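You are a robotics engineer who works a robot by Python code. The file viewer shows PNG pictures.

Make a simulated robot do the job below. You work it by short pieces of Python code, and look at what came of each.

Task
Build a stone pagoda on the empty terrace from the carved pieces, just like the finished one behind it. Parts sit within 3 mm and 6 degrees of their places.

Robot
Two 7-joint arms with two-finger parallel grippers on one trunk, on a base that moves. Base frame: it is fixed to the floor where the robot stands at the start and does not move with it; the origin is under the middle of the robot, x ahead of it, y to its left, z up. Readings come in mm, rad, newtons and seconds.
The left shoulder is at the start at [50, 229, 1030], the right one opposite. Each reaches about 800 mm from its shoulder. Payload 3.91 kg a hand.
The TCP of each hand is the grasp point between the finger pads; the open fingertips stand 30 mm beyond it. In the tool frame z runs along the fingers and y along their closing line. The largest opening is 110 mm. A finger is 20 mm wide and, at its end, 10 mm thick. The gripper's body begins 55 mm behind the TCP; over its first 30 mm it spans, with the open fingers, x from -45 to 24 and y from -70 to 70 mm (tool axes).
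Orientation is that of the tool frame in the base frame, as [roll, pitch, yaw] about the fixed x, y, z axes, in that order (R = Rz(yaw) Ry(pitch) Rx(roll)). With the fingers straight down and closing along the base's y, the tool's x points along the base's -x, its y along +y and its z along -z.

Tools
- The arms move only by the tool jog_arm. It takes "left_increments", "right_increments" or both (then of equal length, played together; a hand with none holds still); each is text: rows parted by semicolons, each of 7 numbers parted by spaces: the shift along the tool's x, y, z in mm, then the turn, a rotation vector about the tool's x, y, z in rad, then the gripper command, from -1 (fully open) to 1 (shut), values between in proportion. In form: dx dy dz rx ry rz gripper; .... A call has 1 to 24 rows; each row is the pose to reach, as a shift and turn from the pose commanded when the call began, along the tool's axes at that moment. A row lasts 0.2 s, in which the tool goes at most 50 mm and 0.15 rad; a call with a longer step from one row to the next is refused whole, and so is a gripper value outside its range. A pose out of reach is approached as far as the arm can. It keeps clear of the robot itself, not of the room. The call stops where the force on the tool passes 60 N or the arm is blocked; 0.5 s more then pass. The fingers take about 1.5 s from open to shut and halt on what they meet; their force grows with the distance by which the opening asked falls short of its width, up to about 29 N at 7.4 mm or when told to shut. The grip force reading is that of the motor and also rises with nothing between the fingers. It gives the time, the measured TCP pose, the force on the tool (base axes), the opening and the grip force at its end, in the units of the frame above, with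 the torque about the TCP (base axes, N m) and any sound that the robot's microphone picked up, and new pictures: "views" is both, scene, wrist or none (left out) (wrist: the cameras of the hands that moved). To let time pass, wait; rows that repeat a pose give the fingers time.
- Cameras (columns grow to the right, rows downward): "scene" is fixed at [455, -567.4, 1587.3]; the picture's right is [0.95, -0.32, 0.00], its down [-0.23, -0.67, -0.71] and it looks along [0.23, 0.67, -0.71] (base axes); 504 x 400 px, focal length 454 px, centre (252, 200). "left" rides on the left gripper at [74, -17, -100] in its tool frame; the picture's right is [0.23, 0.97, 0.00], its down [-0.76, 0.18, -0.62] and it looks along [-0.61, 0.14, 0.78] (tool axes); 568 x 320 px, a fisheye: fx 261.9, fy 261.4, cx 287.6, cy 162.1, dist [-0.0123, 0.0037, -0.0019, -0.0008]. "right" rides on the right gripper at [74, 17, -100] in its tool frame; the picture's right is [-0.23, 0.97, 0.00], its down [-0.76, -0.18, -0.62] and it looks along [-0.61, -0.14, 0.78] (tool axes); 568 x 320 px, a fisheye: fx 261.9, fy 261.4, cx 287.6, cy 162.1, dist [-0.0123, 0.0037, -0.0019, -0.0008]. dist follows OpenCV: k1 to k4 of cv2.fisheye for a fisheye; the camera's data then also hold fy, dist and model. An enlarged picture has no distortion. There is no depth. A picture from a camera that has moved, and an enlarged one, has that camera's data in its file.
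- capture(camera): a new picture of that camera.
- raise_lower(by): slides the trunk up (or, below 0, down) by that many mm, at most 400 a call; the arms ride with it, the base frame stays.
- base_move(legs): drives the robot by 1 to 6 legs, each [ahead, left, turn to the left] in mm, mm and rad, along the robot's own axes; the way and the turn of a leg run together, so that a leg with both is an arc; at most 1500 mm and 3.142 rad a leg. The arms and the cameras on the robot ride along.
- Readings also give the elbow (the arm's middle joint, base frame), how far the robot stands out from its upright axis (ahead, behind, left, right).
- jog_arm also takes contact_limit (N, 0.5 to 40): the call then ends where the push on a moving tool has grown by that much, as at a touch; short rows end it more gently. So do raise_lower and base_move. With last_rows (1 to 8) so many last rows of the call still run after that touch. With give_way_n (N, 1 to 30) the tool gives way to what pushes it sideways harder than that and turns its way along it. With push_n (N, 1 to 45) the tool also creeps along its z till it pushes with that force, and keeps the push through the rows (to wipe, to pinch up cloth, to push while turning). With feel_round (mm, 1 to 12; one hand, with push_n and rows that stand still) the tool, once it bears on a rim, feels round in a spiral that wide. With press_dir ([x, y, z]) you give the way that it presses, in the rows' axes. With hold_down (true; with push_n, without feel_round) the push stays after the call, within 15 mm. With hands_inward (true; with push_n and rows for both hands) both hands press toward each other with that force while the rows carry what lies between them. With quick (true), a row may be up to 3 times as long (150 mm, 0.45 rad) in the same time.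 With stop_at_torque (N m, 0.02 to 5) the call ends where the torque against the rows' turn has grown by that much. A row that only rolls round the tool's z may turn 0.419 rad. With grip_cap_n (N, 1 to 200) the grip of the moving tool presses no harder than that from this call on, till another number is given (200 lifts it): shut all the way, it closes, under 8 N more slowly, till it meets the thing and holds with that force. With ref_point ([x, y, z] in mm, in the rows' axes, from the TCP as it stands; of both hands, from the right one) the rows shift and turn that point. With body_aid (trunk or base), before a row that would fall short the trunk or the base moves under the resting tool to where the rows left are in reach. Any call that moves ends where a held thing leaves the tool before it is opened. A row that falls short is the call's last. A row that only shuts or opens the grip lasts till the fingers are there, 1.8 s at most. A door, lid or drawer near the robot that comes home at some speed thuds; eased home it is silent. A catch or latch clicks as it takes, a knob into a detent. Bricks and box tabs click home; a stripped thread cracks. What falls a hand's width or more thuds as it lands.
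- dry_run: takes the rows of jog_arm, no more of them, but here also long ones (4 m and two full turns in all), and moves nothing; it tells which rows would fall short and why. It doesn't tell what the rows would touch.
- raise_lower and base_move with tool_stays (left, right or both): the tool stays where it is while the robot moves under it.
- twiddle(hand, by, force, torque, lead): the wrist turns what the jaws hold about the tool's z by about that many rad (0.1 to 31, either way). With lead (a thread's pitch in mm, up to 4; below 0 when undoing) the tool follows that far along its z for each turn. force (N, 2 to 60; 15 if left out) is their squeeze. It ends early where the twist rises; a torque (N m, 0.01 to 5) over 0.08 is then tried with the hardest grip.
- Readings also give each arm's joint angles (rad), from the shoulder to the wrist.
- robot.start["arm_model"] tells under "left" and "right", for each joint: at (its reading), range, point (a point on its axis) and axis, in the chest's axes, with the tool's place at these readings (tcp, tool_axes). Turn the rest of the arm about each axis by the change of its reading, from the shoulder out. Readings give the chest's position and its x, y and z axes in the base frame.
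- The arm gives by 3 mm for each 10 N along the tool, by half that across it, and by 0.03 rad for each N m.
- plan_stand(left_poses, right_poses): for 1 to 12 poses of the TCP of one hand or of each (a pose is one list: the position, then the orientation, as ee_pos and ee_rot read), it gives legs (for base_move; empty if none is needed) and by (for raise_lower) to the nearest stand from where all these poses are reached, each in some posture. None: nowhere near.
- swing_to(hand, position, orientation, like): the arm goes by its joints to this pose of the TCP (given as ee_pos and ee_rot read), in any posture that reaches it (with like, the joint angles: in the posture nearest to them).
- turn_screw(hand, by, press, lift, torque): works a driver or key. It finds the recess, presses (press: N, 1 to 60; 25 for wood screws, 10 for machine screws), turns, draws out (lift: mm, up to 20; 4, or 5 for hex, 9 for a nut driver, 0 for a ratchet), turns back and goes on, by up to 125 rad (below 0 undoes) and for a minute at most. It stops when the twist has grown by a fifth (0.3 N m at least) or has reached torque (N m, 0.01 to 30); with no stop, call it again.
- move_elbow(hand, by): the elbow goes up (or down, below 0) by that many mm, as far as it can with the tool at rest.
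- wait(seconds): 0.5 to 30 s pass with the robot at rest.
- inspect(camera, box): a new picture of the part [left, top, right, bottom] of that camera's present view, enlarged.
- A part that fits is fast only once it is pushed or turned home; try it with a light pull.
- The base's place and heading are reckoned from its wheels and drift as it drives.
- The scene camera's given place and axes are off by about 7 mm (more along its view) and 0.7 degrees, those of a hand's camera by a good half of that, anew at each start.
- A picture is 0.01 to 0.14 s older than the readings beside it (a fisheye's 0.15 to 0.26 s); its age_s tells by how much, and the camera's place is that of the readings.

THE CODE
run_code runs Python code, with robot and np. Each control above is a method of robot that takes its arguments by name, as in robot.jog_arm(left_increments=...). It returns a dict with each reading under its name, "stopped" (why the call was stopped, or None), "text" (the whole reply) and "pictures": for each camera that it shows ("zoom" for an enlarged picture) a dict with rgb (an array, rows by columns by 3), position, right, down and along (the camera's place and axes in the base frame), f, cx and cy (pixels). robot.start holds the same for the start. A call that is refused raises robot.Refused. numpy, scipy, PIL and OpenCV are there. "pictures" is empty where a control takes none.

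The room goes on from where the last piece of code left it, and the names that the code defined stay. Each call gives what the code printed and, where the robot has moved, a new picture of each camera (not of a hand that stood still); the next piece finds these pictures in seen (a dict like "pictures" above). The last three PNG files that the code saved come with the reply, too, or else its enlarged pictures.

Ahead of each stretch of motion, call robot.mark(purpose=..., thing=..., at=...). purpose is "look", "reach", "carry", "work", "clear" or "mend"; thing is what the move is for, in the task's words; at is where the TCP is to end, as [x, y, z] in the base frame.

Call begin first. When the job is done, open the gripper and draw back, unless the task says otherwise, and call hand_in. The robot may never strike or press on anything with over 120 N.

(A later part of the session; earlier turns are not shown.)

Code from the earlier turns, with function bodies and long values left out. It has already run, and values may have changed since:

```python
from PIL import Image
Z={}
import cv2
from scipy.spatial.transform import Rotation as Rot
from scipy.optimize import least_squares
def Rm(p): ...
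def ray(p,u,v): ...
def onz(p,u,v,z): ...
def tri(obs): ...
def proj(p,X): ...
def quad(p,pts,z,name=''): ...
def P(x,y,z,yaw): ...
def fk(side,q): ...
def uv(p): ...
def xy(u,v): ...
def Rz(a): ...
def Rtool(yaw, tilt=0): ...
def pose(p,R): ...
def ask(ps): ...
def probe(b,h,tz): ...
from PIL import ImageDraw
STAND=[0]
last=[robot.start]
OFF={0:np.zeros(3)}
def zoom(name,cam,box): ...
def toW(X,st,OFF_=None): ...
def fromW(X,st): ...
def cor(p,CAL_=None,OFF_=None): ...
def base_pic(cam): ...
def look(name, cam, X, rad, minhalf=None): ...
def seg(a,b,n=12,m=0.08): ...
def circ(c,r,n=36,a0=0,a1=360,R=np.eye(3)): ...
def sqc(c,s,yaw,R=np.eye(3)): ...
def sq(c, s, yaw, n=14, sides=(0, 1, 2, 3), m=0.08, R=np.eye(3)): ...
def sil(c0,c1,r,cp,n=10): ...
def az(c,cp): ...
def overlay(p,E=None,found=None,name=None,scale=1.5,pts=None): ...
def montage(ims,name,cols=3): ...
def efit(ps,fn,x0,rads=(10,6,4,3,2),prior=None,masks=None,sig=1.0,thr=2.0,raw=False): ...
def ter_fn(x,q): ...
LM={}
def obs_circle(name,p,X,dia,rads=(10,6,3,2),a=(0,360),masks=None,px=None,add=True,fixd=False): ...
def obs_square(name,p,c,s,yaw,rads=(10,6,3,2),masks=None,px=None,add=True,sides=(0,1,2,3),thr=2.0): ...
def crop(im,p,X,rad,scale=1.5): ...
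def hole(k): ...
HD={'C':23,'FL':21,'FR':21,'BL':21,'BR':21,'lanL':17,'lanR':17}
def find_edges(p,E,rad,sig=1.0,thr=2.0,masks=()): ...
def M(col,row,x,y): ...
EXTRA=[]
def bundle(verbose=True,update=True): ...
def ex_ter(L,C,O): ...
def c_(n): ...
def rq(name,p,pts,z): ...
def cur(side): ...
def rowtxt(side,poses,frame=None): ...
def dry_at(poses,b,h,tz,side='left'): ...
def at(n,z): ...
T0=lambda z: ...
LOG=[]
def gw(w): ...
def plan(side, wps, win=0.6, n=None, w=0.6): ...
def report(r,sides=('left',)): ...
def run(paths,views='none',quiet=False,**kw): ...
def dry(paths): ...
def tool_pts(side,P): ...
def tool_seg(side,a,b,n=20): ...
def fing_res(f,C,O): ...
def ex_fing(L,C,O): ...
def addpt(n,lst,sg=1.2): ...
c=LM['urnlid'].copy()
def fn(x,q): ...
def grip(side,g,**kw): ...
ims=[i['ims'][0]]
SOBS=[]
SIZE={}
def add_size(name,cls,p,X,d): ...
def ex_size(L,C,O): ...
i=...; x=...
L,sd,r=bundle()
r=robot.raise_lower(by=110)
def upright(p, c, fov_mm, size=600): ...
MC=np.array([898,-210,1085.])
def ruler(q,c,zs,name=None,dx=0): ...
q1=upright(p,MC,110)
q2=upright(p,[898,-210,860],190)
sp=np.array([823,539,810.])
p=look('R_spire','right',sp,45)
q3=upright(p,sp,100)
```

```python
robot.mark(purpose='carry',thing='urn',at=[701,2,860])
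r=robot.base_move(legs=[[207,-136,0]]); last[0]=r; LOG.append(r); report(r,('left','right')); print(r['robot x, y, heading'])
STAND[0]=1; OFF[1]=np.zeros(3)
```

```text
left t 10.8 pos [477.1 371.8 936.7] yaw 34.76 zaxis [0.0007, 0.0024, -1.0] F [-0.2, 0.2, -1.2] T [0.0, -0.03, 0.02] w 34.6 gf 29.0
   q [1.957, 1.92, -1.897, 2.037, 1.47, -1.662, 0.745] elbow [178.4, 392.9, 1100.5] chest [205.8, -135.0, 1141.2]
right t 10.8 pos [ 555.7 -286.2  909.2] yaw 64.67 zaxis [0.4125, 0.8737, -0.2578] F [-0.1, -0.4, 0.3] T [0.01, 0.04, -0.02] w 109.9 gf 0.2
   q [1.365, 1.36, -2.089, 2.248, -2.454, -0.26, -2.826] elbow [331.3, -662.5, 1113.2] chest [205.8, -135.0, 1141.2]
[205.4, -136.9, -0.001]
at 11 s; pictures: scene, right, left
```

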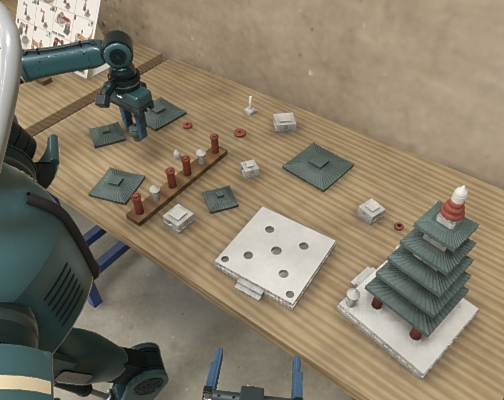

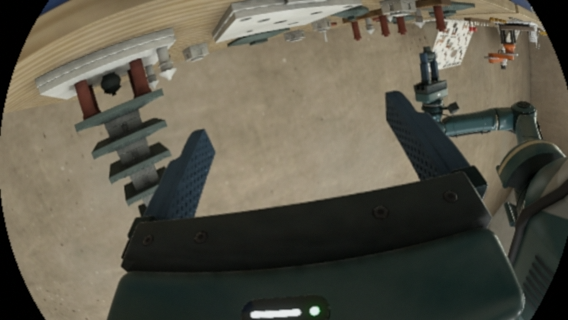

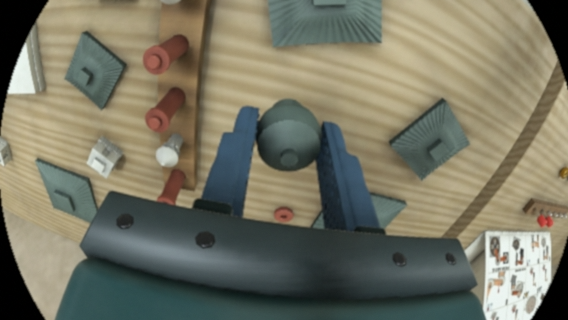

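```python
cnt=[0]
def track(n,cam,dia,rads=(30,18,10,6,4,3,2),cls=None,rad=None,a=(0,360),add=True,px=None):
    cnt[0]+=1; nm='%s%d_%s'%(cam[0].upper(),cnt[0],n); p=look(nm,cam,LM[n],rad or max(dia*1.2,22))
    x,i=obs_circle(n,p,LM[n],dia,rads=rads,add=add,a=a,px=px)
    if cls and add: add_size(n,cls,p,[x[0],x[1],LM[n][2]],x[2])
    print(nm,'d',(x[:2]-LM[n][:2]),'dia %.2f'%x[2],i['med'],i['n']); return i['ims'][0].resize((426,426*i['ims'][0].height//i['ims'][0].width))
def tracksq(n,cam,s,yaw,rads=(30,18,10,6,4,3,2),cls=None,add=True,sides=(0,1,2,3),px=None):
    cnt[0]+=1; nm='%s%d_%s'%(cam[0].upper(),cnt[0],n); p=look(nm,cam,LM[n],s*0.85)
    x,i=obs_square(n,p,LM[n],s,yaw,rads=rads,add=add,sides=sides,px=px)
    if cls and add: add_size(n,cls,p,[x[0],x[1],LM[n][2]],x[2])
    print(nm,'d',(x[:2]-LM[n][:2]),'size %.2f yaw %.2f'%(x[2],x[3]),i['med'],i['n']); return i['ims'][0].resize((426,426*i['ims'][0].height//i['ims'][0].width))
ims=[track('pil2','left',24,add=False),track('ringM','left',9,add=False),tracksq('st4','left',37.5,1.5,add=False)]
p=look('L3_E1','left',LM['E1'],20); ims.append(overlay(cor(p),pts=[LM['E1']],scale=.75))
p=look('L3_E2','left',LM['E2'],20); ims.append(overlay(cor(p),pts=[LM['E2']],scale=.75))
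p=look('R3_m','right',[830,-183,930],100); ims.append(overlay(cor(p),pts=[LM['m%d'%k] for k in(1,2,3,4,5)],scale=.75))
montage(ims,'m.png')
```

```text
L1_pil2 d [ 2.9  -0.73] dia 23.88 0.09 [48]
L2_ringM d [-0.11 -1.52] dia 0.00 0.15 [46]
L3_st4 d [ 3.73 -2.07] size 37.88 yaw 1.30 0.12 [63]
at 11 s; pictures: m.png
```

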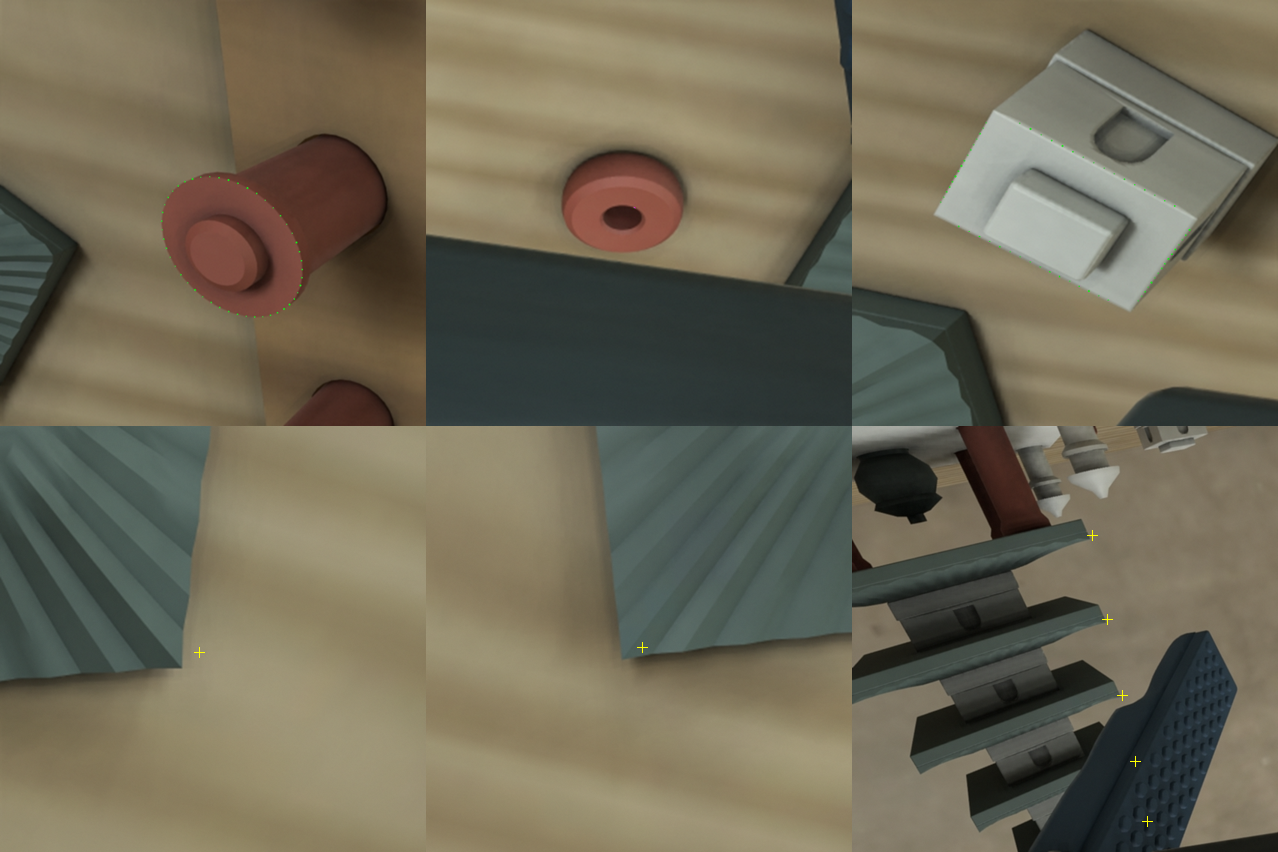

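```python
ims=[track('pil2','left',24,cls='pi'),track('ringM','left',9,rads=(6,4,3,2),px=((622-426)/.75,217/.75)),tracksq('st4','left',37.5,1.5)]
addpt('E1',[(Z['L3_E1'],182/.75,(667-426)/.75)],2); addpt('E2',[(Z['L3_E2'],(622-426)/.75,(659-426)/.75)],2)
L,sd,r=bundle(); print('finger',ex_fing.f,SIZE)
def W2R(X): return fromW(X,STAND[0])
def yawR(y): return y-np.degrees(OFF[STAND[0]][2])
t=W2R(LM['hC']); print(t)
robot.mark(purpose='carry',thing='urn',at=[t[0],t[1],840])
P=plan('left',[([t[0]-25,t[1]+40,930],Rtool(35),None,200),([t[0],t[1],868],None,None,110)])
print(len(P),dry({'left':P}))
r=run({'left':P})
```

```text
L4_pil2 d [ 2.9  -0.73] dia 23.88 0.09 [48]
L5_ringM d [ 4.41 -0.78] dia 9.09 0.16 [48]
L6_st4 d [ 3.73 -2.07] size 37.88 yaw 1.30 0.11 [63]
scene [-3.64  1.01  8.2 ] [-0.48  0.09  0.01] +- [1.89 1.7  2.5 ] [0.09 0.1  0.07]
left [-0.31 -3.01  0.88] [0.04 0.04 0.36] +- [0.24 0.85 1.01] [0.1  0.08 0.06]
right [-4.52  0.89 -4.48] [ 0.04  0.25 -0.08] +- [0.9  1.23 0.8 ] [0.11 0.09 0.06]
off 1 [-1.84  1.59] 0.236
cost 51.7 n 72 rms mm 0.25
  worst m4 right 0 [-0.92  0.17]
  worst m2 right 0 [-0.85 -0.05]
  worst m5 right 0 [-0.46 -0.82]
  worst m5 left 0 [-0.59 -0.81]
  worst m3 right 0 [-0.67 -0.39]
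finger [ 9.59  0.9  28.87] {'ur': 32.0, 'pi': 23.86, 'hF': 20.8}
[702.52   0.48 802.35]
17 ['every row is in reach']
left t 15.1 pos [704.    0.  866.8] yaw 34.76 zaxis [0.0007, 0.0024, -1.0] F [-0.3, -0.9, -0.3] T [0.0, 0.01, -0.02] w 34.6 gf 29.4
   q [1.637, 0.517, -1.941, 1.55, 1.637, -1.237, 1.621] elbow [534.6, 228.2, 1154.4] chest [206.4, -134.5, 1141.5]
    ["left joints allow a turn about the tool's z of: [4.538, -1.396]"]
at 15 s; pictures: scene, left, 434_zoom.png, 436_zoom.png, 438_zoom.png
```

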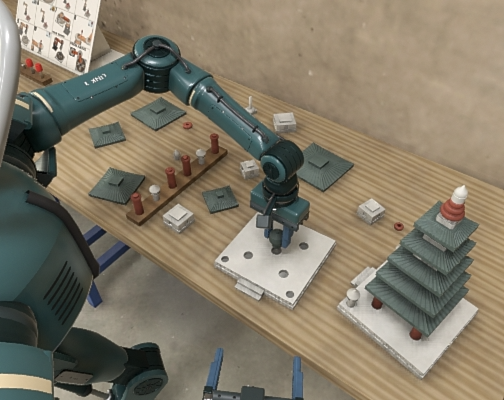

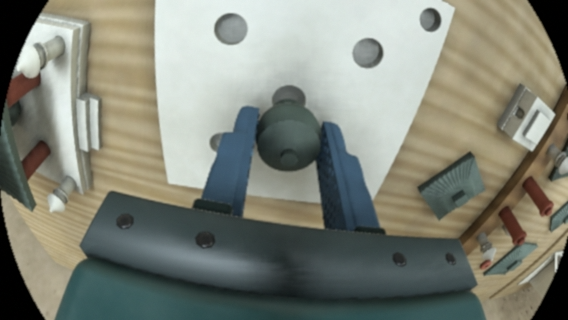

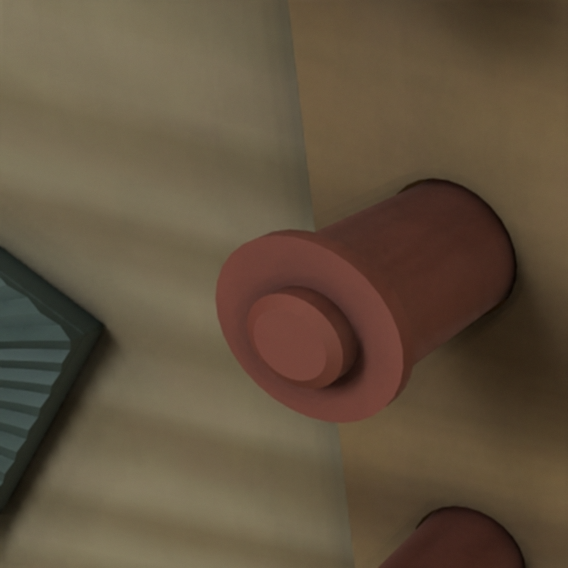

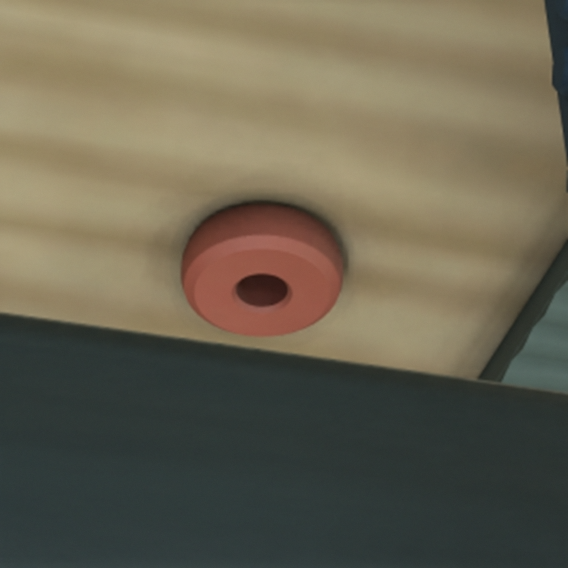

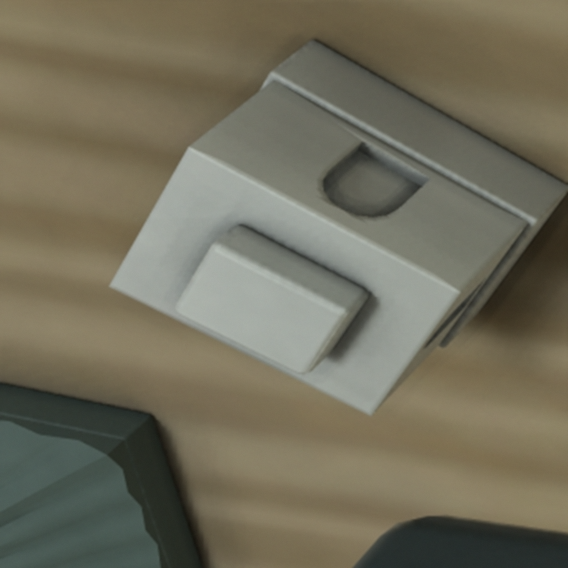

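```python
print(last[0]['left_ee_rot'],LOG[-2]['left_ee_rot'])
ims=[track('hFL','left',21,cls='hF',rads=(20,12,6,4,3,2)),track('hFR','left',21,cls='hF',rads=(20,12,6,4,3,2)),track('hlanL','left',17,rads=(20,12,6,4,3,2)),track('hC','left',23,a=(-90,90),add=False,rads=(20,12,6,4,3,2)),tracksq('st1','left',50.5,32.5,add=False)]
tp=tool_pts('left',[0,0,22])
p=look('L_urn4','left',tp,28); ims.append(Image.fromarray(p['rgb']).resize((426,426)))
montage(ims,'m.png')
p=look('R_urn4','right',[tp[0],tp[1],825],45); q=upright(p,[tp[0],tp[1],825],90); ruler(q,tp,range(800,870,10),'r.png',dx=200)
p=look('S_urn4','scene',[tp[0],tp[1],825],45); Image.fromarray(p['rgb']).save('s.png')
```

```text
[3.14, 0.002, -2.535] [3.14, 0.002, -2.535]
L7_hFL d [-1.51 -0.92] dia 21.27 0.13 [48]
L8_hFR d [-1.06 -1.47] dia 21.29 0.28 [48]
L9_hlanL d [-1.95 -0.86] dia 17.26 0.2 [48]
L10_hC d [-1.   -0.95] dia 23.18 0.24 [47]
L11_st1 d [-2.79  0.87] size 51.14 yaw 32.28 0.27 [64]
at 15 s; pictures: m.png, r.png, s.png
```

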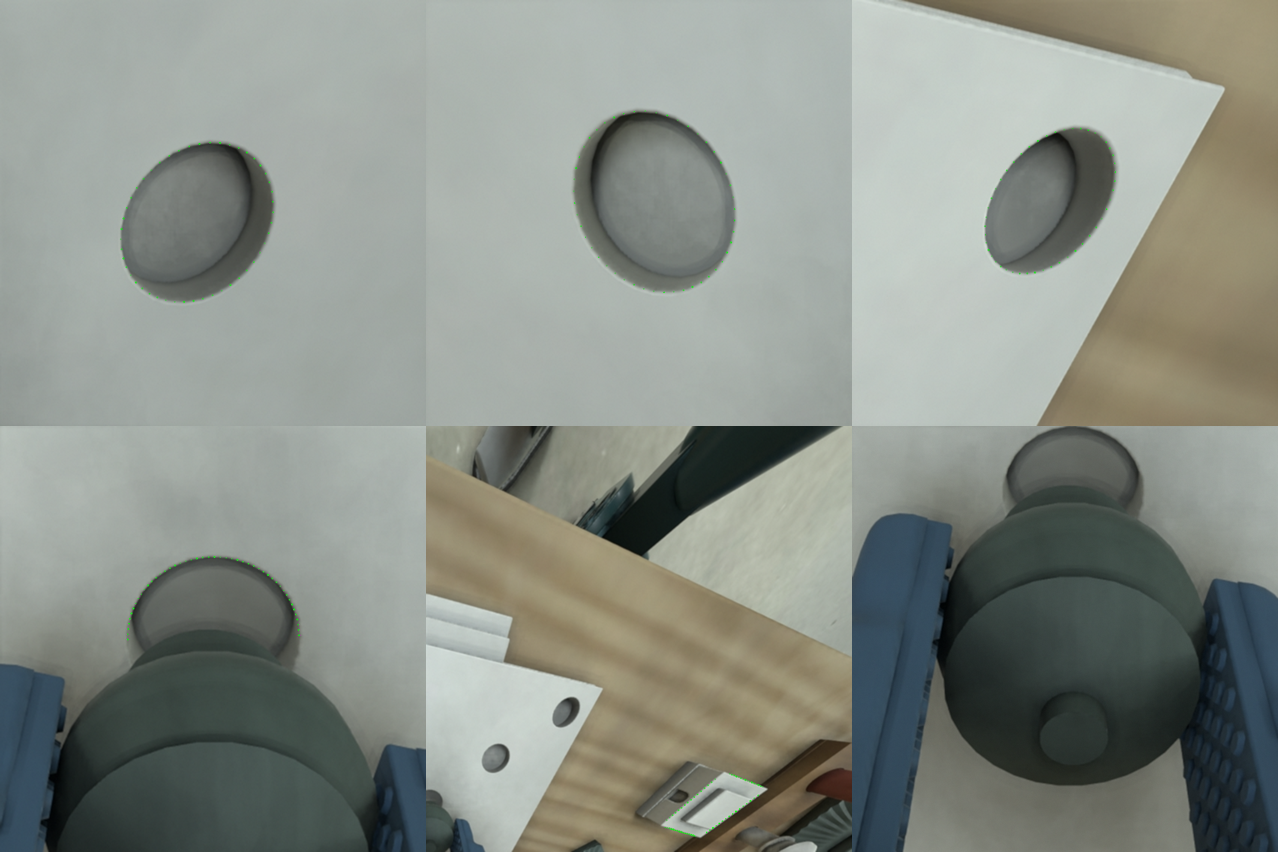

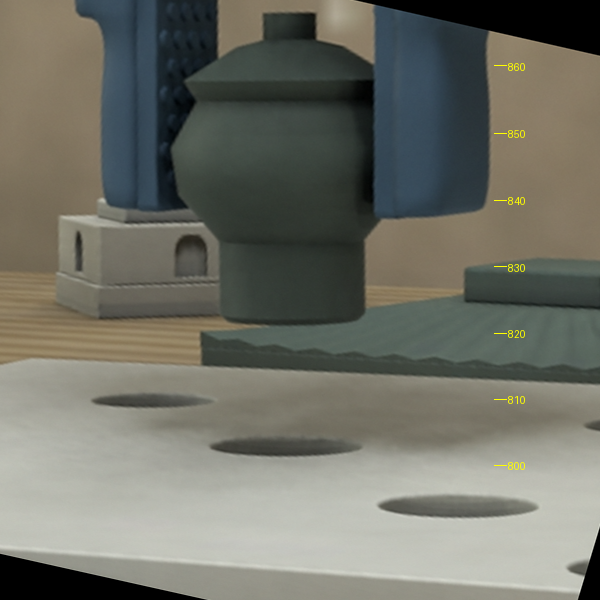

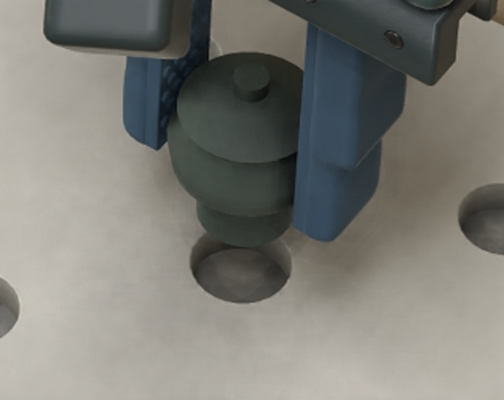

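```python
def shifted(q,d):
    q2=dict(q); q2['position']=q['position']+d; return q2
def align(p,Efn,X,rads=(20,12,6,4,3,2),masks=(),thr=2.0,depth=False):
    # shift the camera across its line of sight so that fixed edges Efn(q) fit
    q=cor(p); a=np.array(X)-q['position']; a/=np.linalg.norm(a); e1=np.cross(a,q['down']); e1/=np.linalg.norm(e1); e2=np.cross(a,e1); B=np.stack([e1,e2,a],1); x=np.zeros(3); E=Efn(q)
    for rad in rads:
        f,n,ok=find_edges(shifted(q,B@x),E,rad,1.0,thr,masks)
        s=least_squares(lambda x:np.r_[((proj(shifted(q,B@x),E[:,:3])-f)*n).sum(1)[ok],x/np.array([20,20,3 if depth else .001])],x,loss='cauchy',f_scale=max(.6,rad/4)); x=s.x
    q=shifted(q,B@x); q['E0']=E; print('  align',p['cam'],B@x,'med %.2f'%np.median(abs(s.fun)),int(ok.sum()),'/',len(ok)); return q
def axR(tx,ty): return Rot.from_rotvec([-ty,tx,0]).as_matrix()   # axis leans to (+tx,+ty)
def show(i,fn,x,name='m.png',sz=568):
    ims=[]
    for q in i['qs']:
        E=fn(x,q); E=np.vstack([E,q['E0']]) if 'E0' in q else E; im=overlay(q,E); ims.append(im.resize((sz,sz*im.height//im.width),Image.LANCZOS))
    montage(ims,name)
hc=LM['hC']
qL=align(Z['L_urn4'],lambda q:circ(hc,11.5,40,az(hc,q['position'])-85,az(hc,q['position'])+85),hc)
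qR=align(Z['R_urn4'],lambda q:circ(hc,11.5,60),hc)
qS=align(Z['S_urn4'],lambda q:circ(hc,11.5,40,az(hc,q['position'])-100,az(hc,q['position'])+100),hc)
def urn_fn(x,q):
    b=x[:3]; R=axR(x[3],x[4]); ax=R[:,2]; cp=q['position']; a0=az(b,cp)
    if q['cam']=='left': return np.vstack([circ(b+ax*x[5],16,48,R=R),circ(b+ax*x[6],4,24,R=R),circ(b+ax*1,11,20,a0-35,a0+35,R)])
    if q['cam']=='right': return np.vstack([sil(b+ax*2,b+ax*11,11,cp,12),circ(b,10.3,16,a0-55,a0+55,R),sil(b+ax*43,b+ax*45.5,4,cp,5)])
    return np.vstack([circ(b+ax*.7,11,20,a0-60,a0+60,R),circ(b+ax*x[5],16,30,a0-170,a0+30,R)])
tp=tool_pts('left',[0,0,45])
x,i=efit([qL,qR,qS],urn_fn,[tp[0]-.5,tp[1]-.5,822,0,0,35.8,46],rads=(14,8,5,3,2),prior=[10,10,10,.05,.05,.5,.5],raw=True,thr=1.2)
print(x[:3],np.degrees(x[3:5]),x[5:],i['med'],i['n'],'tool axis at foot',tp,'hole',hc); show(i,urn_fn,x)
```

```text
align left [0.95 0.87 0.62] med 0.13 33 / 40
  align right [ 0.39 -0.3  -0.58] med 0.48 55 / 60
  align scene [-0.   -0.05 -0.04] med 0.06 40 / 40
[701.62   1.63 821.64] [-0.61  0.  ] [36.96 47.18] 0.3 [87, 50, 24] tool axis at foot [702.22   1.7  821.8 ] hole [700.7    2.06 802.35]
at 15 s; pictures: m.png
```

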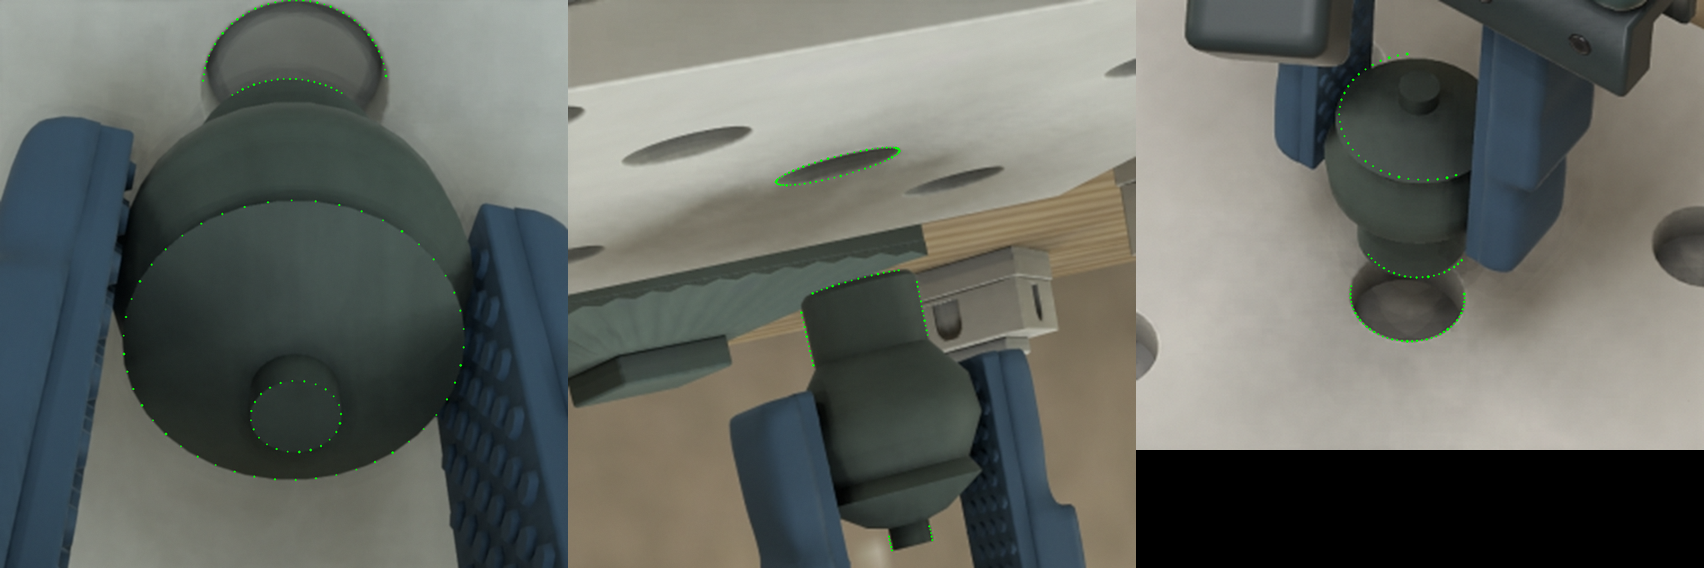

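```python
def dW(d): return Rz(-np.degrees(OFF[STAND[0]][2]))@np.array(d,float)
def rel(steps,side='left',win=0.4,**kw):
    p0,R0=cur(side); P=plan(side,[(p0+dW(d),None,g,v) for d,g,v in steps],win=win); r=run({side:P},**kw); print('   moved',cur(side)[0]-p0,'asked',dW(steps[-1][0])); return r
r=rel([([-0.92,0.43,-8],None,40),([-0.92,0.43,-16.5],None,30)])
def three(X,rad=30,cams=('left','right','scene')):
    cnt[0]+=1; return [look('%s%d'%(c[0].upper(),cnt[0]),c,X,rad) for c in cams]
pL,pR,pS=three(hc+[0,0,18],36)
q=upright(pR,hc+[0,0,8],50); montage([Image.fromarray(pL['rgb']),ruler(q,hc,range(795,830,5),dx=220),Image.fromarray(pS['rgb'])],'m.png')
```

```text
left t 16.3 pos [702.2  -0.8 850.8] yaw 34.76 zaxis [0.0007, 0.0024, -1.0] F [0.4, -0.7, -0.3] T [0.0, 0.0, 0.01] w 34.6 gf 29.0
   q [1.609, 0.511, -1.95, 1.538, 1.616, -1.213, 1.623] elbow [537.7, 228.9, 1144.5] chest [206.4, -134.5, 1141.5]
    ["left joints allow a turn about the tool's z of: [4.538, -1.396]"]
   moved [ -1.8  -0.8 -16. ] asked [ -0.92   0.43 -16.5 ]
at 16 s; pictures: scene, left, m.png
```

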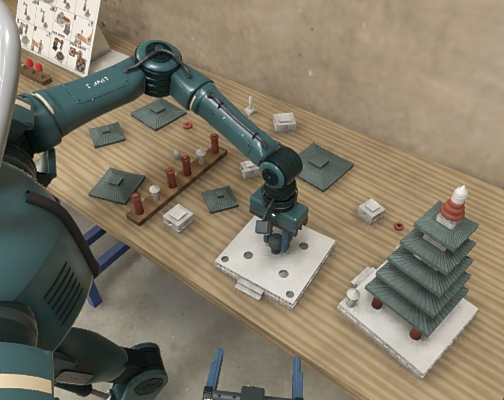

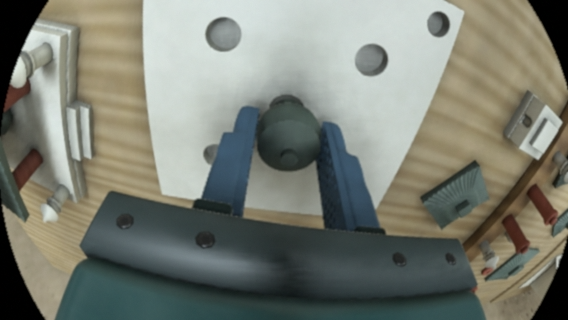

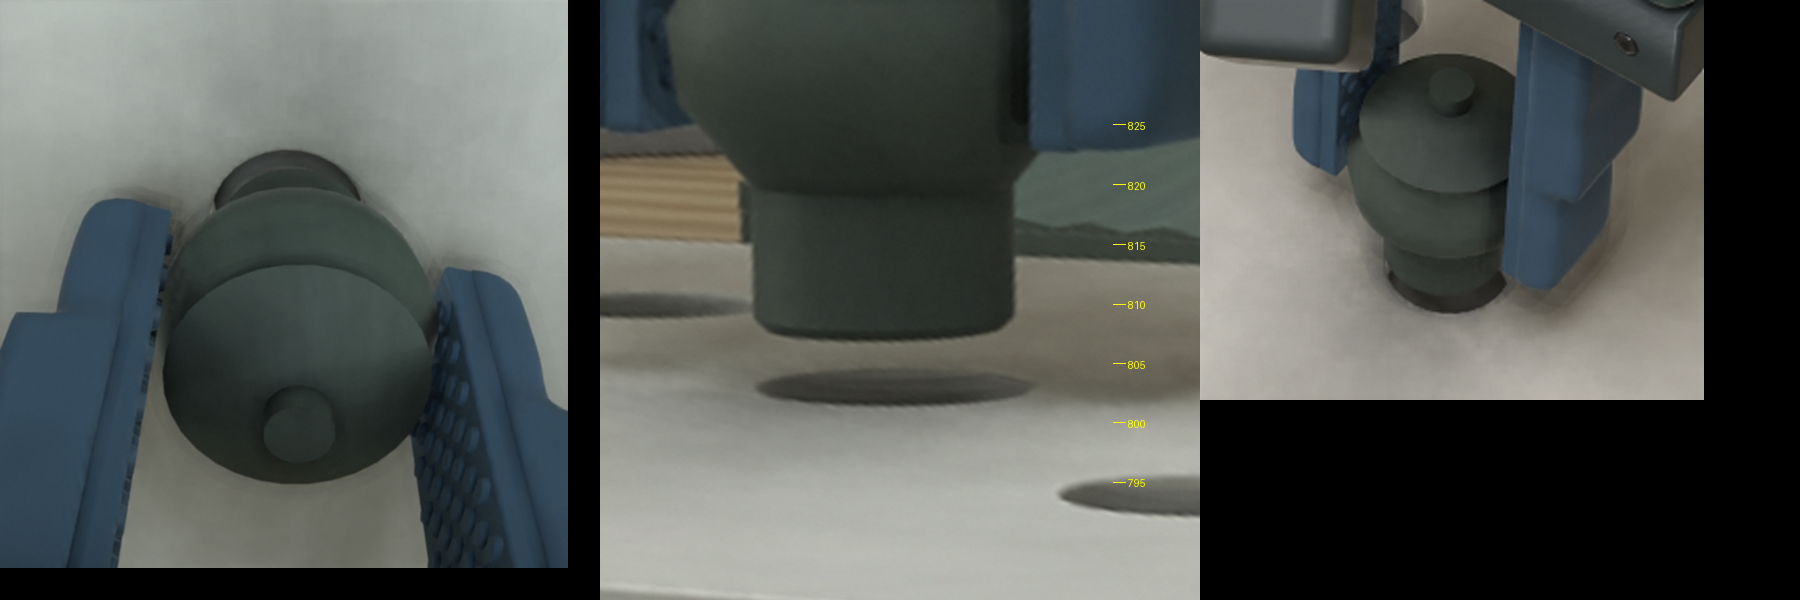

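```python
def holepx(p,k,q=None):
    x,i=obs_circle('h'+k,p,LM['h'+k],HD[k],rads=(25,14,8,4,3,2),add=False); return proj(cor(p),[x[0],x[1],LM['h'+k][2]])[0]
def pnp(items,rot_sd=0.003,pos_sd=2.):
    # items: (picture, world point, pixel); correction of the camera: shift (world) and turn (world rotvec) about the TCP
    tcp=toW(items[0][0]['tool'][0],items[0][0]['stand'])
    def ap(p,x):
        q=cor(p); Q=Rot.from_rotvec(x[3:]).as_matrix(); q['position']=Q@(q['position']-tcp)+tcp+x[:3]
        for k in('right','down','along'): q[k]=Q@q[k]
        return q
    def res(x):
        r=[]
        for p,X,px in items:
            q=ap(p,x); o,d=ray(q,*px); w=X-o; r+=list((w-d*(w@d))/0.12)
        return np.r_[r,x[:3]/pos_sd,x[3:]/rot_sd]
    s=least_squares(res,np.zeros(6),x_scale='jac'); sd=np.sqrt(np.diag(np.linalg.inv(s.jac.T@s.jac)))
    print('pnp shift',s.x[:3],'turn deg',np.degrees(s.x[3:]),'+-',sd[:3],np.degrees(sd[3:]),'rms',(np.sqrt((s.fun[:-6]**2).mean())*.12).round(2),'TCP',tcp+s.x[:3])
    return s.x,(lambda p:ap(p,s.x))
it=[(Z[n],LM['h'+k],holepx(Z[n],k)) for n,k in [('L7_hFL','FL'),('L8_hFR','FR'),('L9_hlanL','lanL'),('L11_st1','FL')][:3]]
pnp(it)
it=[]
for k in['FL','FR','lanL']:
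    p=look('t'+k,'left',LM['h'+k],25); it.append((p,LM['h'+k],holepx(p,k)))
pnp(it)
for r in LOG[-3:]:
    p_,R_,_,_=fk('left',r['left_joint angles']); print(np.array(r['left_ee_pos']),p_+np.array(r['chest position']),np.round(R_[:,2],4).tolist(),np.degrees(np.arctan2(-R_[0,1],R_[1,1])).round(2))
```

```text
pnp shift [ 1.38  1.42 -1.28] turn deg [ 0.01 -0.03 -0.01] +- [0.21 0.22 0.3 ] [0.17 0.16 0.07] rms 0.01 TCP [703.57   3.01 865.52]
pnp shift [1.   0.37 1.13] turn deg [-0.   -0.02  0.02] +- [0.18 0.19 0.29] [0.17 0.16 0.07] rms 0.01 TCP [701.39   1.15 851.93]
[477.1 371.8 936.7] [475.7  372.08 937.76] [0.0016, 0.0023, -1.0] 35.04
[704.    0.  866.8] [702.77   2.2  865.27] [0.0008, 0.0024, -1.0] 34.93
[702.2  -0.8 850.8] [702.34   2.48 850.34] [0.0017, 0.0022, -1.0] 34.96
at 16 s; pictures: 465_zoom.png, 467_zoom.png, 469_zoom.png
```

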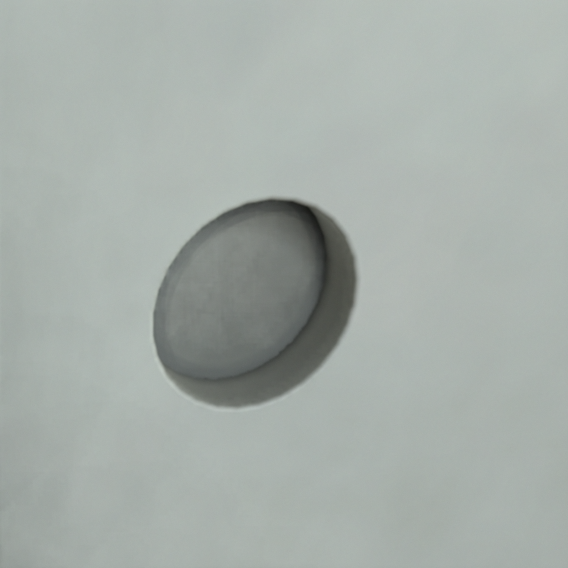

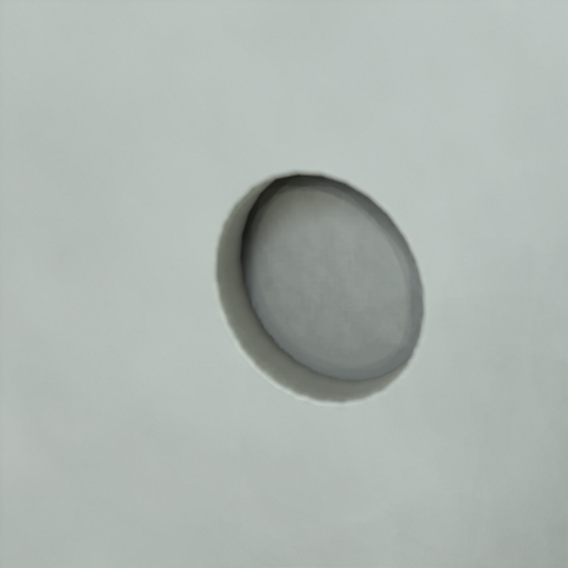

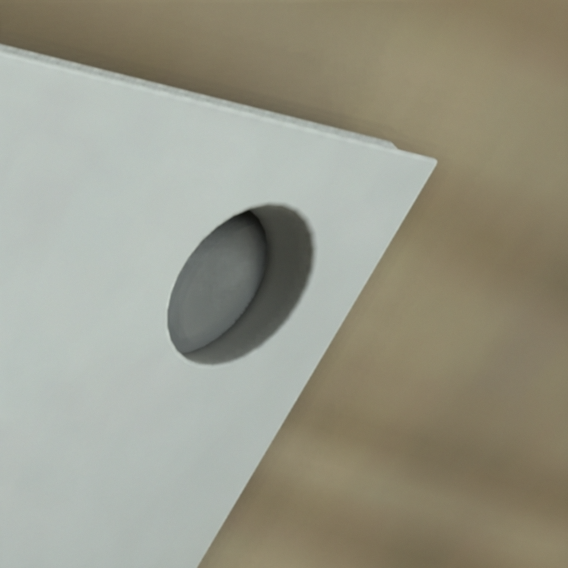

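```python
qL=align(pL,lambda q:circ(hc,11.45,40,az(hc,q['position'])-70,az(hc,q['position'])+70),hc)
qR=align(pR,lambda q:circ(hc,11.45,60),hc)
qS=align(pS,lambda q:circ(hc,11.45,40,az(hc,q['position'])-75,az(hc,q['position'])+75),hc)
x,i=efit([qL,qR,qS],urn_fn,[hc[0]-1,hc[1],807,-0.01,0,36.5,46.8],rads=(14,8,5,3,2),prior=[10,10,10,.05,.05,.5,.5],raw=True,thr=1.2)
print(x[:3]-hc,np.degrees(x[3:5]),x[5:],i['med'],i['n']); show(i,urn_fn,x)
```

```text
align left [1.18 0.59 0.65] med 0.12 40 / 40
  align right [ 0.38 -0.3  -0.64] med 0.21 60 / 60
  align scene [0.11 0.07 0.09] med 0.10 39 / 40
[-0.92  0.18  5.09] [0.09 0.8 ] [35.45 45.34] 0.29 [83, 50, 18]
at 16 s; pictures: m.png
```

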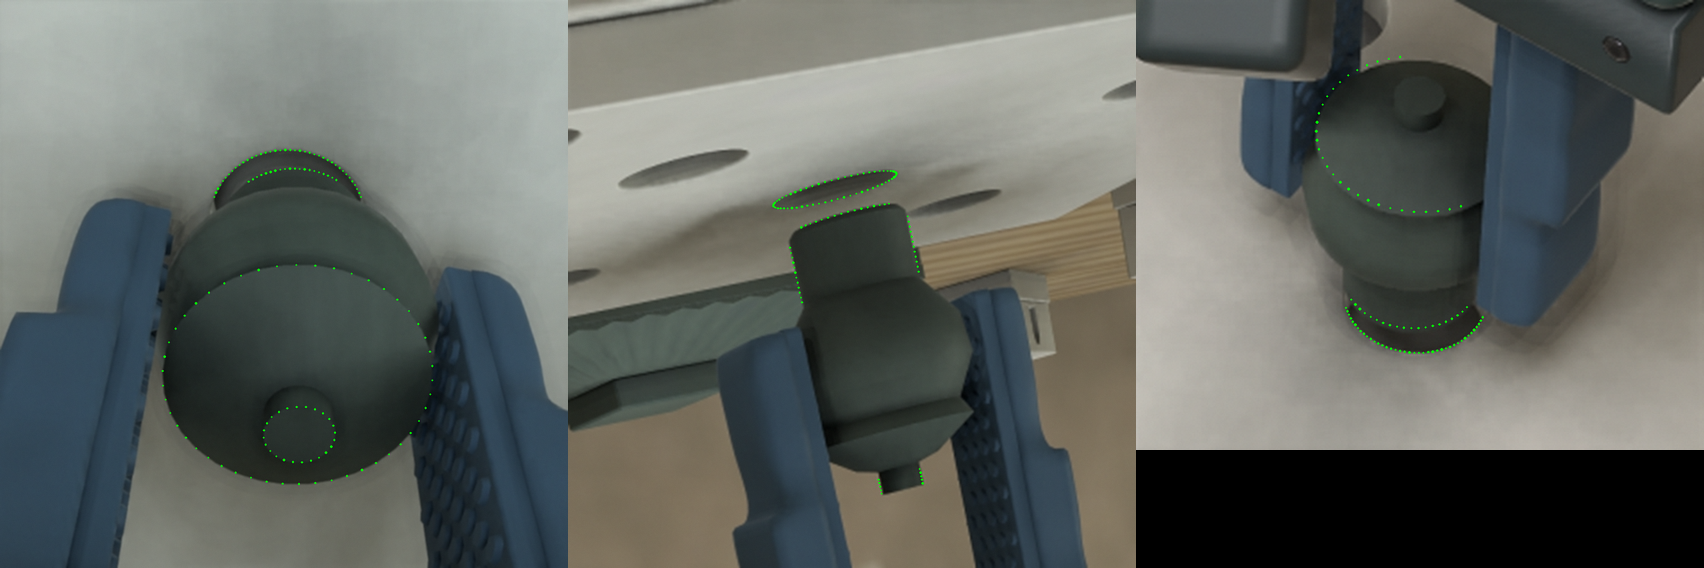

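```python
r=rel([([0.85,-0.15,-3],None,9),([0.85,-0.15,-14.5],None,8)],contact_limit=5)
pL,pR,pS=three(hc+[0,0,14],36)
q=upright(pR,hc+[0,0,14],60); montage([Image.fromarray(pL['rgb']),ruler(q,hc,range(795,845,5),dx=240),Image.fromarray(pS['rgb'])],'m.png')
```

```text
left t 18.7 pos [702.8  -0.2 837.1] yaw 34.76 zaxis [0.0007, 0.0024, -1.0] F [-0.7, -0.4, 1.7] T [0.02, 0.05, 0.01] w 34.6 gf 29.0
   q [1.58, 0.501, -1.955, 1.515, 1.6, -1.196, 1.62] elbow [539.9, 225.5, 1140.1] chest [206.2, -134.5, 1141.6]
    ["left joints allow a turn about the tool's z of: [4.538, -1.396]"]
   moved [  0.6   0.6 -13.7] asked [  0.85  -0.15 -14.5 ]
at 19 s; pictures: scene, left, m.png
```

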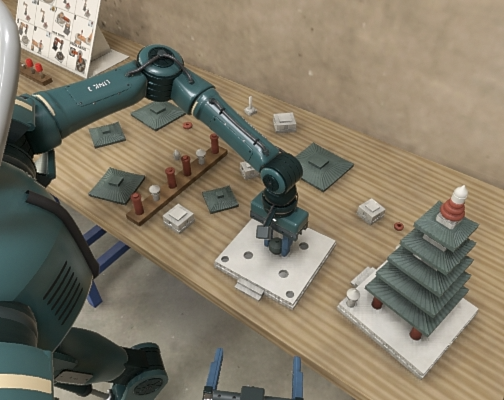

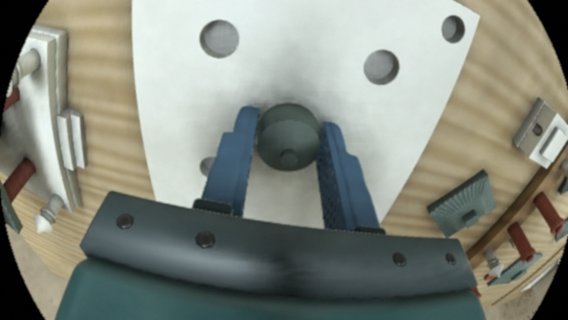

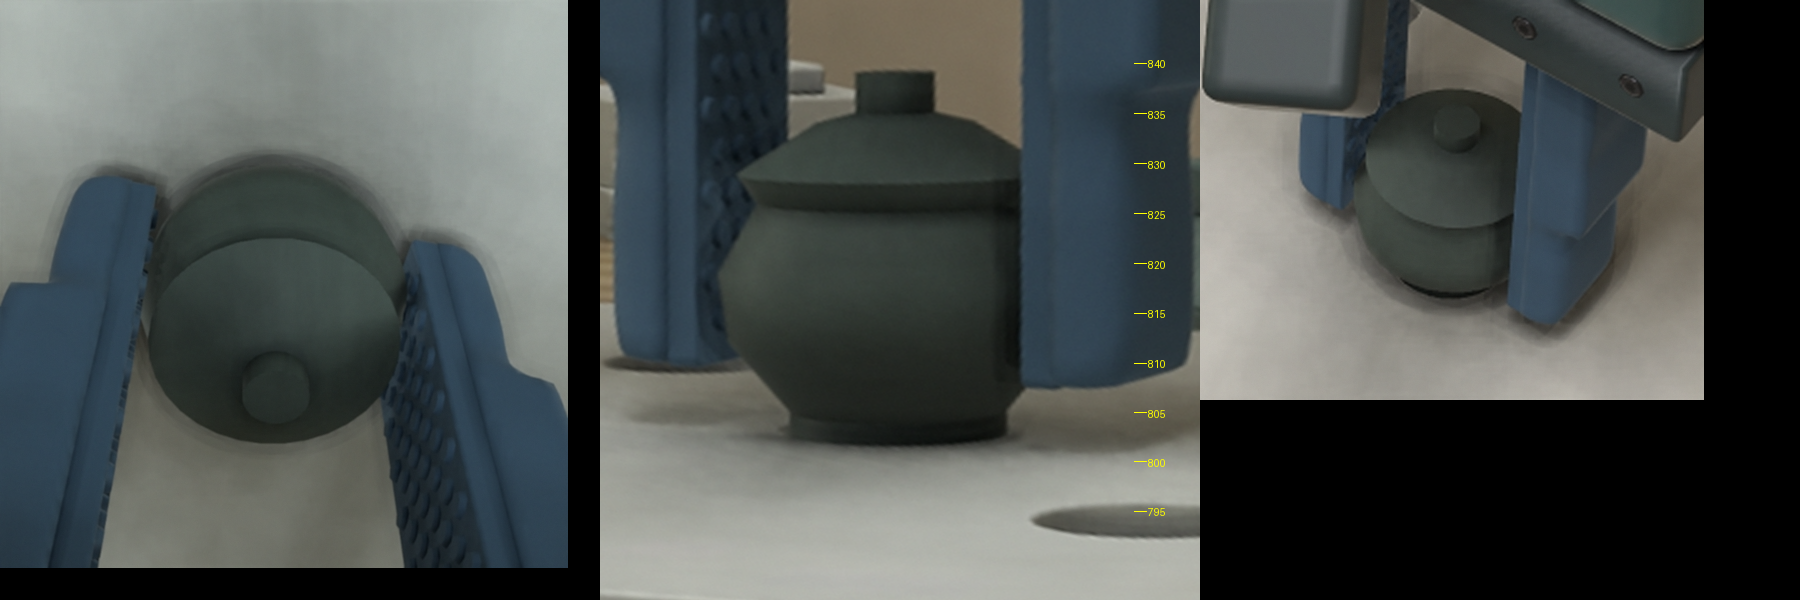

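```python
LM['pil3']=(LM['pil2']*2+LM['pil4'])/3
LM['lan1']=(LM['pil1']+LM['pil2'])/2; LM['lan2']=(LM['pil2']+2*LM['pil4'])/3
def release(w):
    robot.mark(purpose='clear',thing=THING[0],at=(cur('left')[0]+[0,0,50]).tolist())
    return grip('left',gw(w))
THING=['urn']
def travel(t,z,R,g,zs,up=None,v=200,vup=110,vdn=120,lead=20,via=(),check=True,**kw):
    # up, across at height zs, down to (t,z): one flowing path
    p0,R0=cur('left'); t=np.array([t[0],t[1],z],float); first=np.array(via[0][0]) if via else t; lastp=np.array(via[-1][0]) if via else p0
    d0=(first-p0)*[1,1,0]; d0/=np.linalg.norm(d0); d1=(t-lastp)*[1,1,0]; d1/=np.linalg.norm(d1)
    wps=[]
    up=up if up is not None else zs-p0[2]-12
    if up>0: wps.append((p0+[0,0,up],None,None,vup))
    if zs-p0[2]-up>1: wps.append((np.array([*(p0+d0*lead)[:2],zs]),None,None,v))
    for p,Rv in via: wps.append((np.array(p,float),Rv,g,v))
    if zs-z>15: wps+= [(np.array([*(t-d1*lead)[:2],zs]),R,g,v),(t,None,None,vdn)]
    else: wps.append((t,R,g,v))
    P=plan('left',wps); d=dry({'left':P})[0]
    print(len(P),'rows;',d)
    if check and 'every row' not in d: raise RuntimeError('not in reach')
    return run({'left':P},**kw)
r=release(50)
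t=W2R(LM['pil4']); THING[0]='pillar'
robot.mark(purpose='reach',thing='pillar',at=[t[0],t[1],856])
r=travel(t,897,Rtool(35),gw(44),zs=915)
```

```text
left t 19.3 pos [703.2   0.2 836.7] yaw 34.76 zaxis [0.0002, 0.0033, -1.0] F [-0.1, -0.3, -0.1] T [0.01, 0.02, 0.02] w 50.0 gf 0.1
   q [1.578, 0.499, -1.955, 1.513, 1.599, -1.194, 1.62] elbow [539.9, 225.5, 1140.1] chest [206.3, -134.5, 1141.5]
    ["left joints allow a turn about the tool's z of: [4.538, -1.396]"]
17 rows; every row is in reach
left t 23.1 pos [667.3 375.5 897.5] yaw 35.50 zaxis [-0.0006, -0.0061, -1.0] F [0.2, 0.3, -0.9] T [0.0, -0.04, -0.03] w 44.0 gf 0.1
   q [1.696, 1.246, -1.93, 1.342, 1.674, -1.346, 0.7] elbow [375.0, 381.5, 1153.0] chest [207.6, -135.0, 1143.4]
    ["left joints allow a turn about the tool's z of: [3.665, -2.269]"]
at 23 s; pictures: scene, left
```

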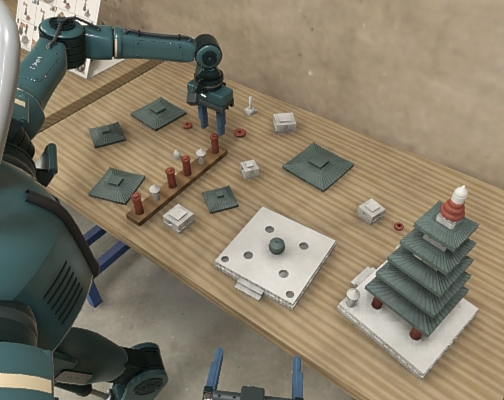

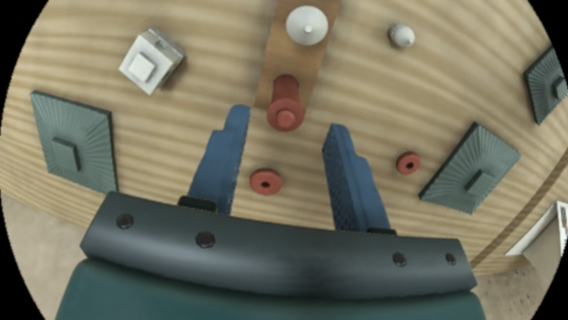

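```python
def tcpW(): return toW(cur('left')[0],STAND[0])
def meas_circle(X,dia,cam='left',rads=(30,18,10,6,4,3,2),a=(0,360),rad=None,px=None):
    cnt[0]+=1; p=look('M%d'%cnt[0],cam,X,rad or max(22,dia*.9)); x,i=obs_circle('-',p,X,dia,rads=rads,add=False,a=a,px=px)
    o=cor(p)['position']; Y=np.array([x[0],x[1],X[2]]); Y2=o+(Y-o)*dia/x[2]
    print('circle at',Y,'d',Y[:2]-np.array(X[:2]),'dia %.2f'%x[2],'by size',Y2,i['med'],i['n']); return Y,Y2,i['ims'][0]
Y,Y2,im=meas_circle(LM['pil4'],23.9); ims=[im]
for n,d in [('ringL',9),('ringM',9)]: ims.append(meas_circle(LM[n],d,rads=(20,12,6,4,3,2))[2])
ims.append(tracksq('st4','left',37.7,1.4,add=False))
lan=LM['lan2'].copy(); lan[2]=826; Y3,Y4,im=meas_circle(lan,24); ims.append(im)
montage([m.resize((426,426)) for m in ims],'m.png'); print(tcpW())
```

```text
circle at [667.47 378.04 849.08] d [0.78 1.64] dia 23.86 by size [667.57 378.14 848.83] 0.16 [42]
circle at [759.61 448.99 790.68] d [0.8  1.69] dia 9.12 by size [757.76 447.34 793.29] 0.09 [48]
circle at [625.35 532.93 790.7 ] d [0.95 2.11] dia 9.12 by size [625.22 530.19 793.33] 0.07 [48]
L17_st4 d [0.4  1.91] size 37.64 yaw 1.51 0.05 [64]
circle at [621.81 346.78 826.  ] d [0.94 2.29] dia 26.26 by size [621.21 344.48 840.52] 0.22 [46]
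[663.94 376.94 897.5 ]
at 23 s; pictures: m.png
```

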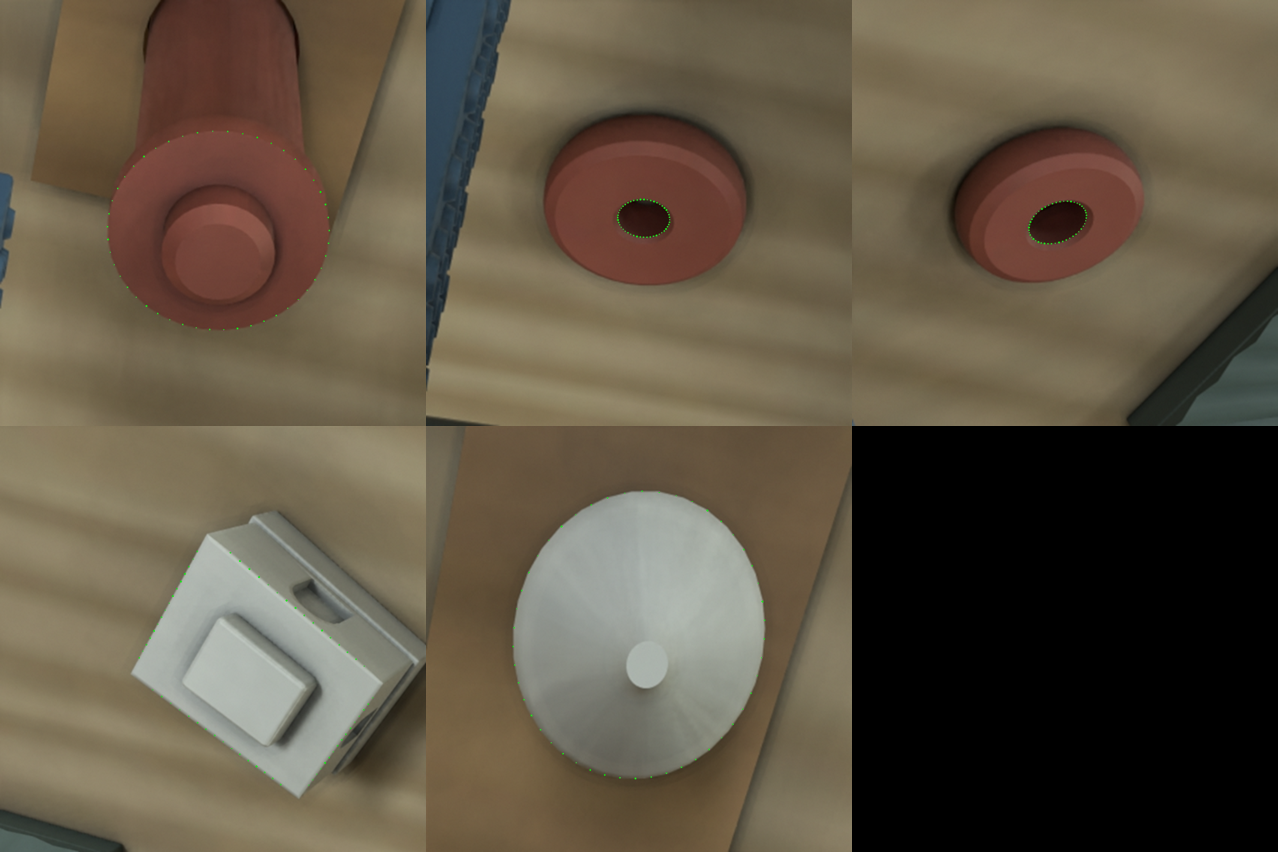

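```python
def down_to(Yw,ztcp,g=None,v=60,R=None,**kw):
    d=np.array([Yw[0],Yw[1],ztcp])-tcpW(); p0,R0=cur('left'); d=dW(d)
    P=plan('left',[(p0+[d[0],d[1],d[2]*0.45],R,g,v),(p0+d,None,None,v)],win=0.4); r=run({'left':P},**kw); print('   moved',cur('left')[0]-p0,'asked',d); return r
def in_tool(Y):
    p,R=cur('left'); return R.T@(W2R(Y)-p)
r=down_to(Y,856,g=gw(40))
Y,Y2,im=meas_circle(Y,23.9); print('in tool',in_tool(Y),in_tool(Y2)); im.save('o.png')
```

```text
left t 24.7 pos [672.  375.8 855.1] yaw 35.50 zaxis [-0.0006, -0.0061, -1.0] F [0.8, -0.5, 0.5] T [0.01, -0.01, -0.02] w 40.7 gf 0.1
   q [1.67, 1.197, -2.035, 1.29, 1.721, -1.223, 0.681] elbow [386.8, 374.4, 1146.0] chest [206.1, -135.6, 1139.8]
    ["left joints allow a turn about the tool's z of: [3.665, -2.269]"]
   moved [  4.7   0.3 -42.4] asked [  3.54   1.08 -41.5 ]
circle at [666.31 376.38 849.08] d [-1.16 -1.66] dia 23.55 by size [667.03 377.23 847.53] 0.14 [44]
in tool [2.38 0.67 6.02] [1.29 0.95 7.57]
at 25 s; pictures: scene, left, o.png
```

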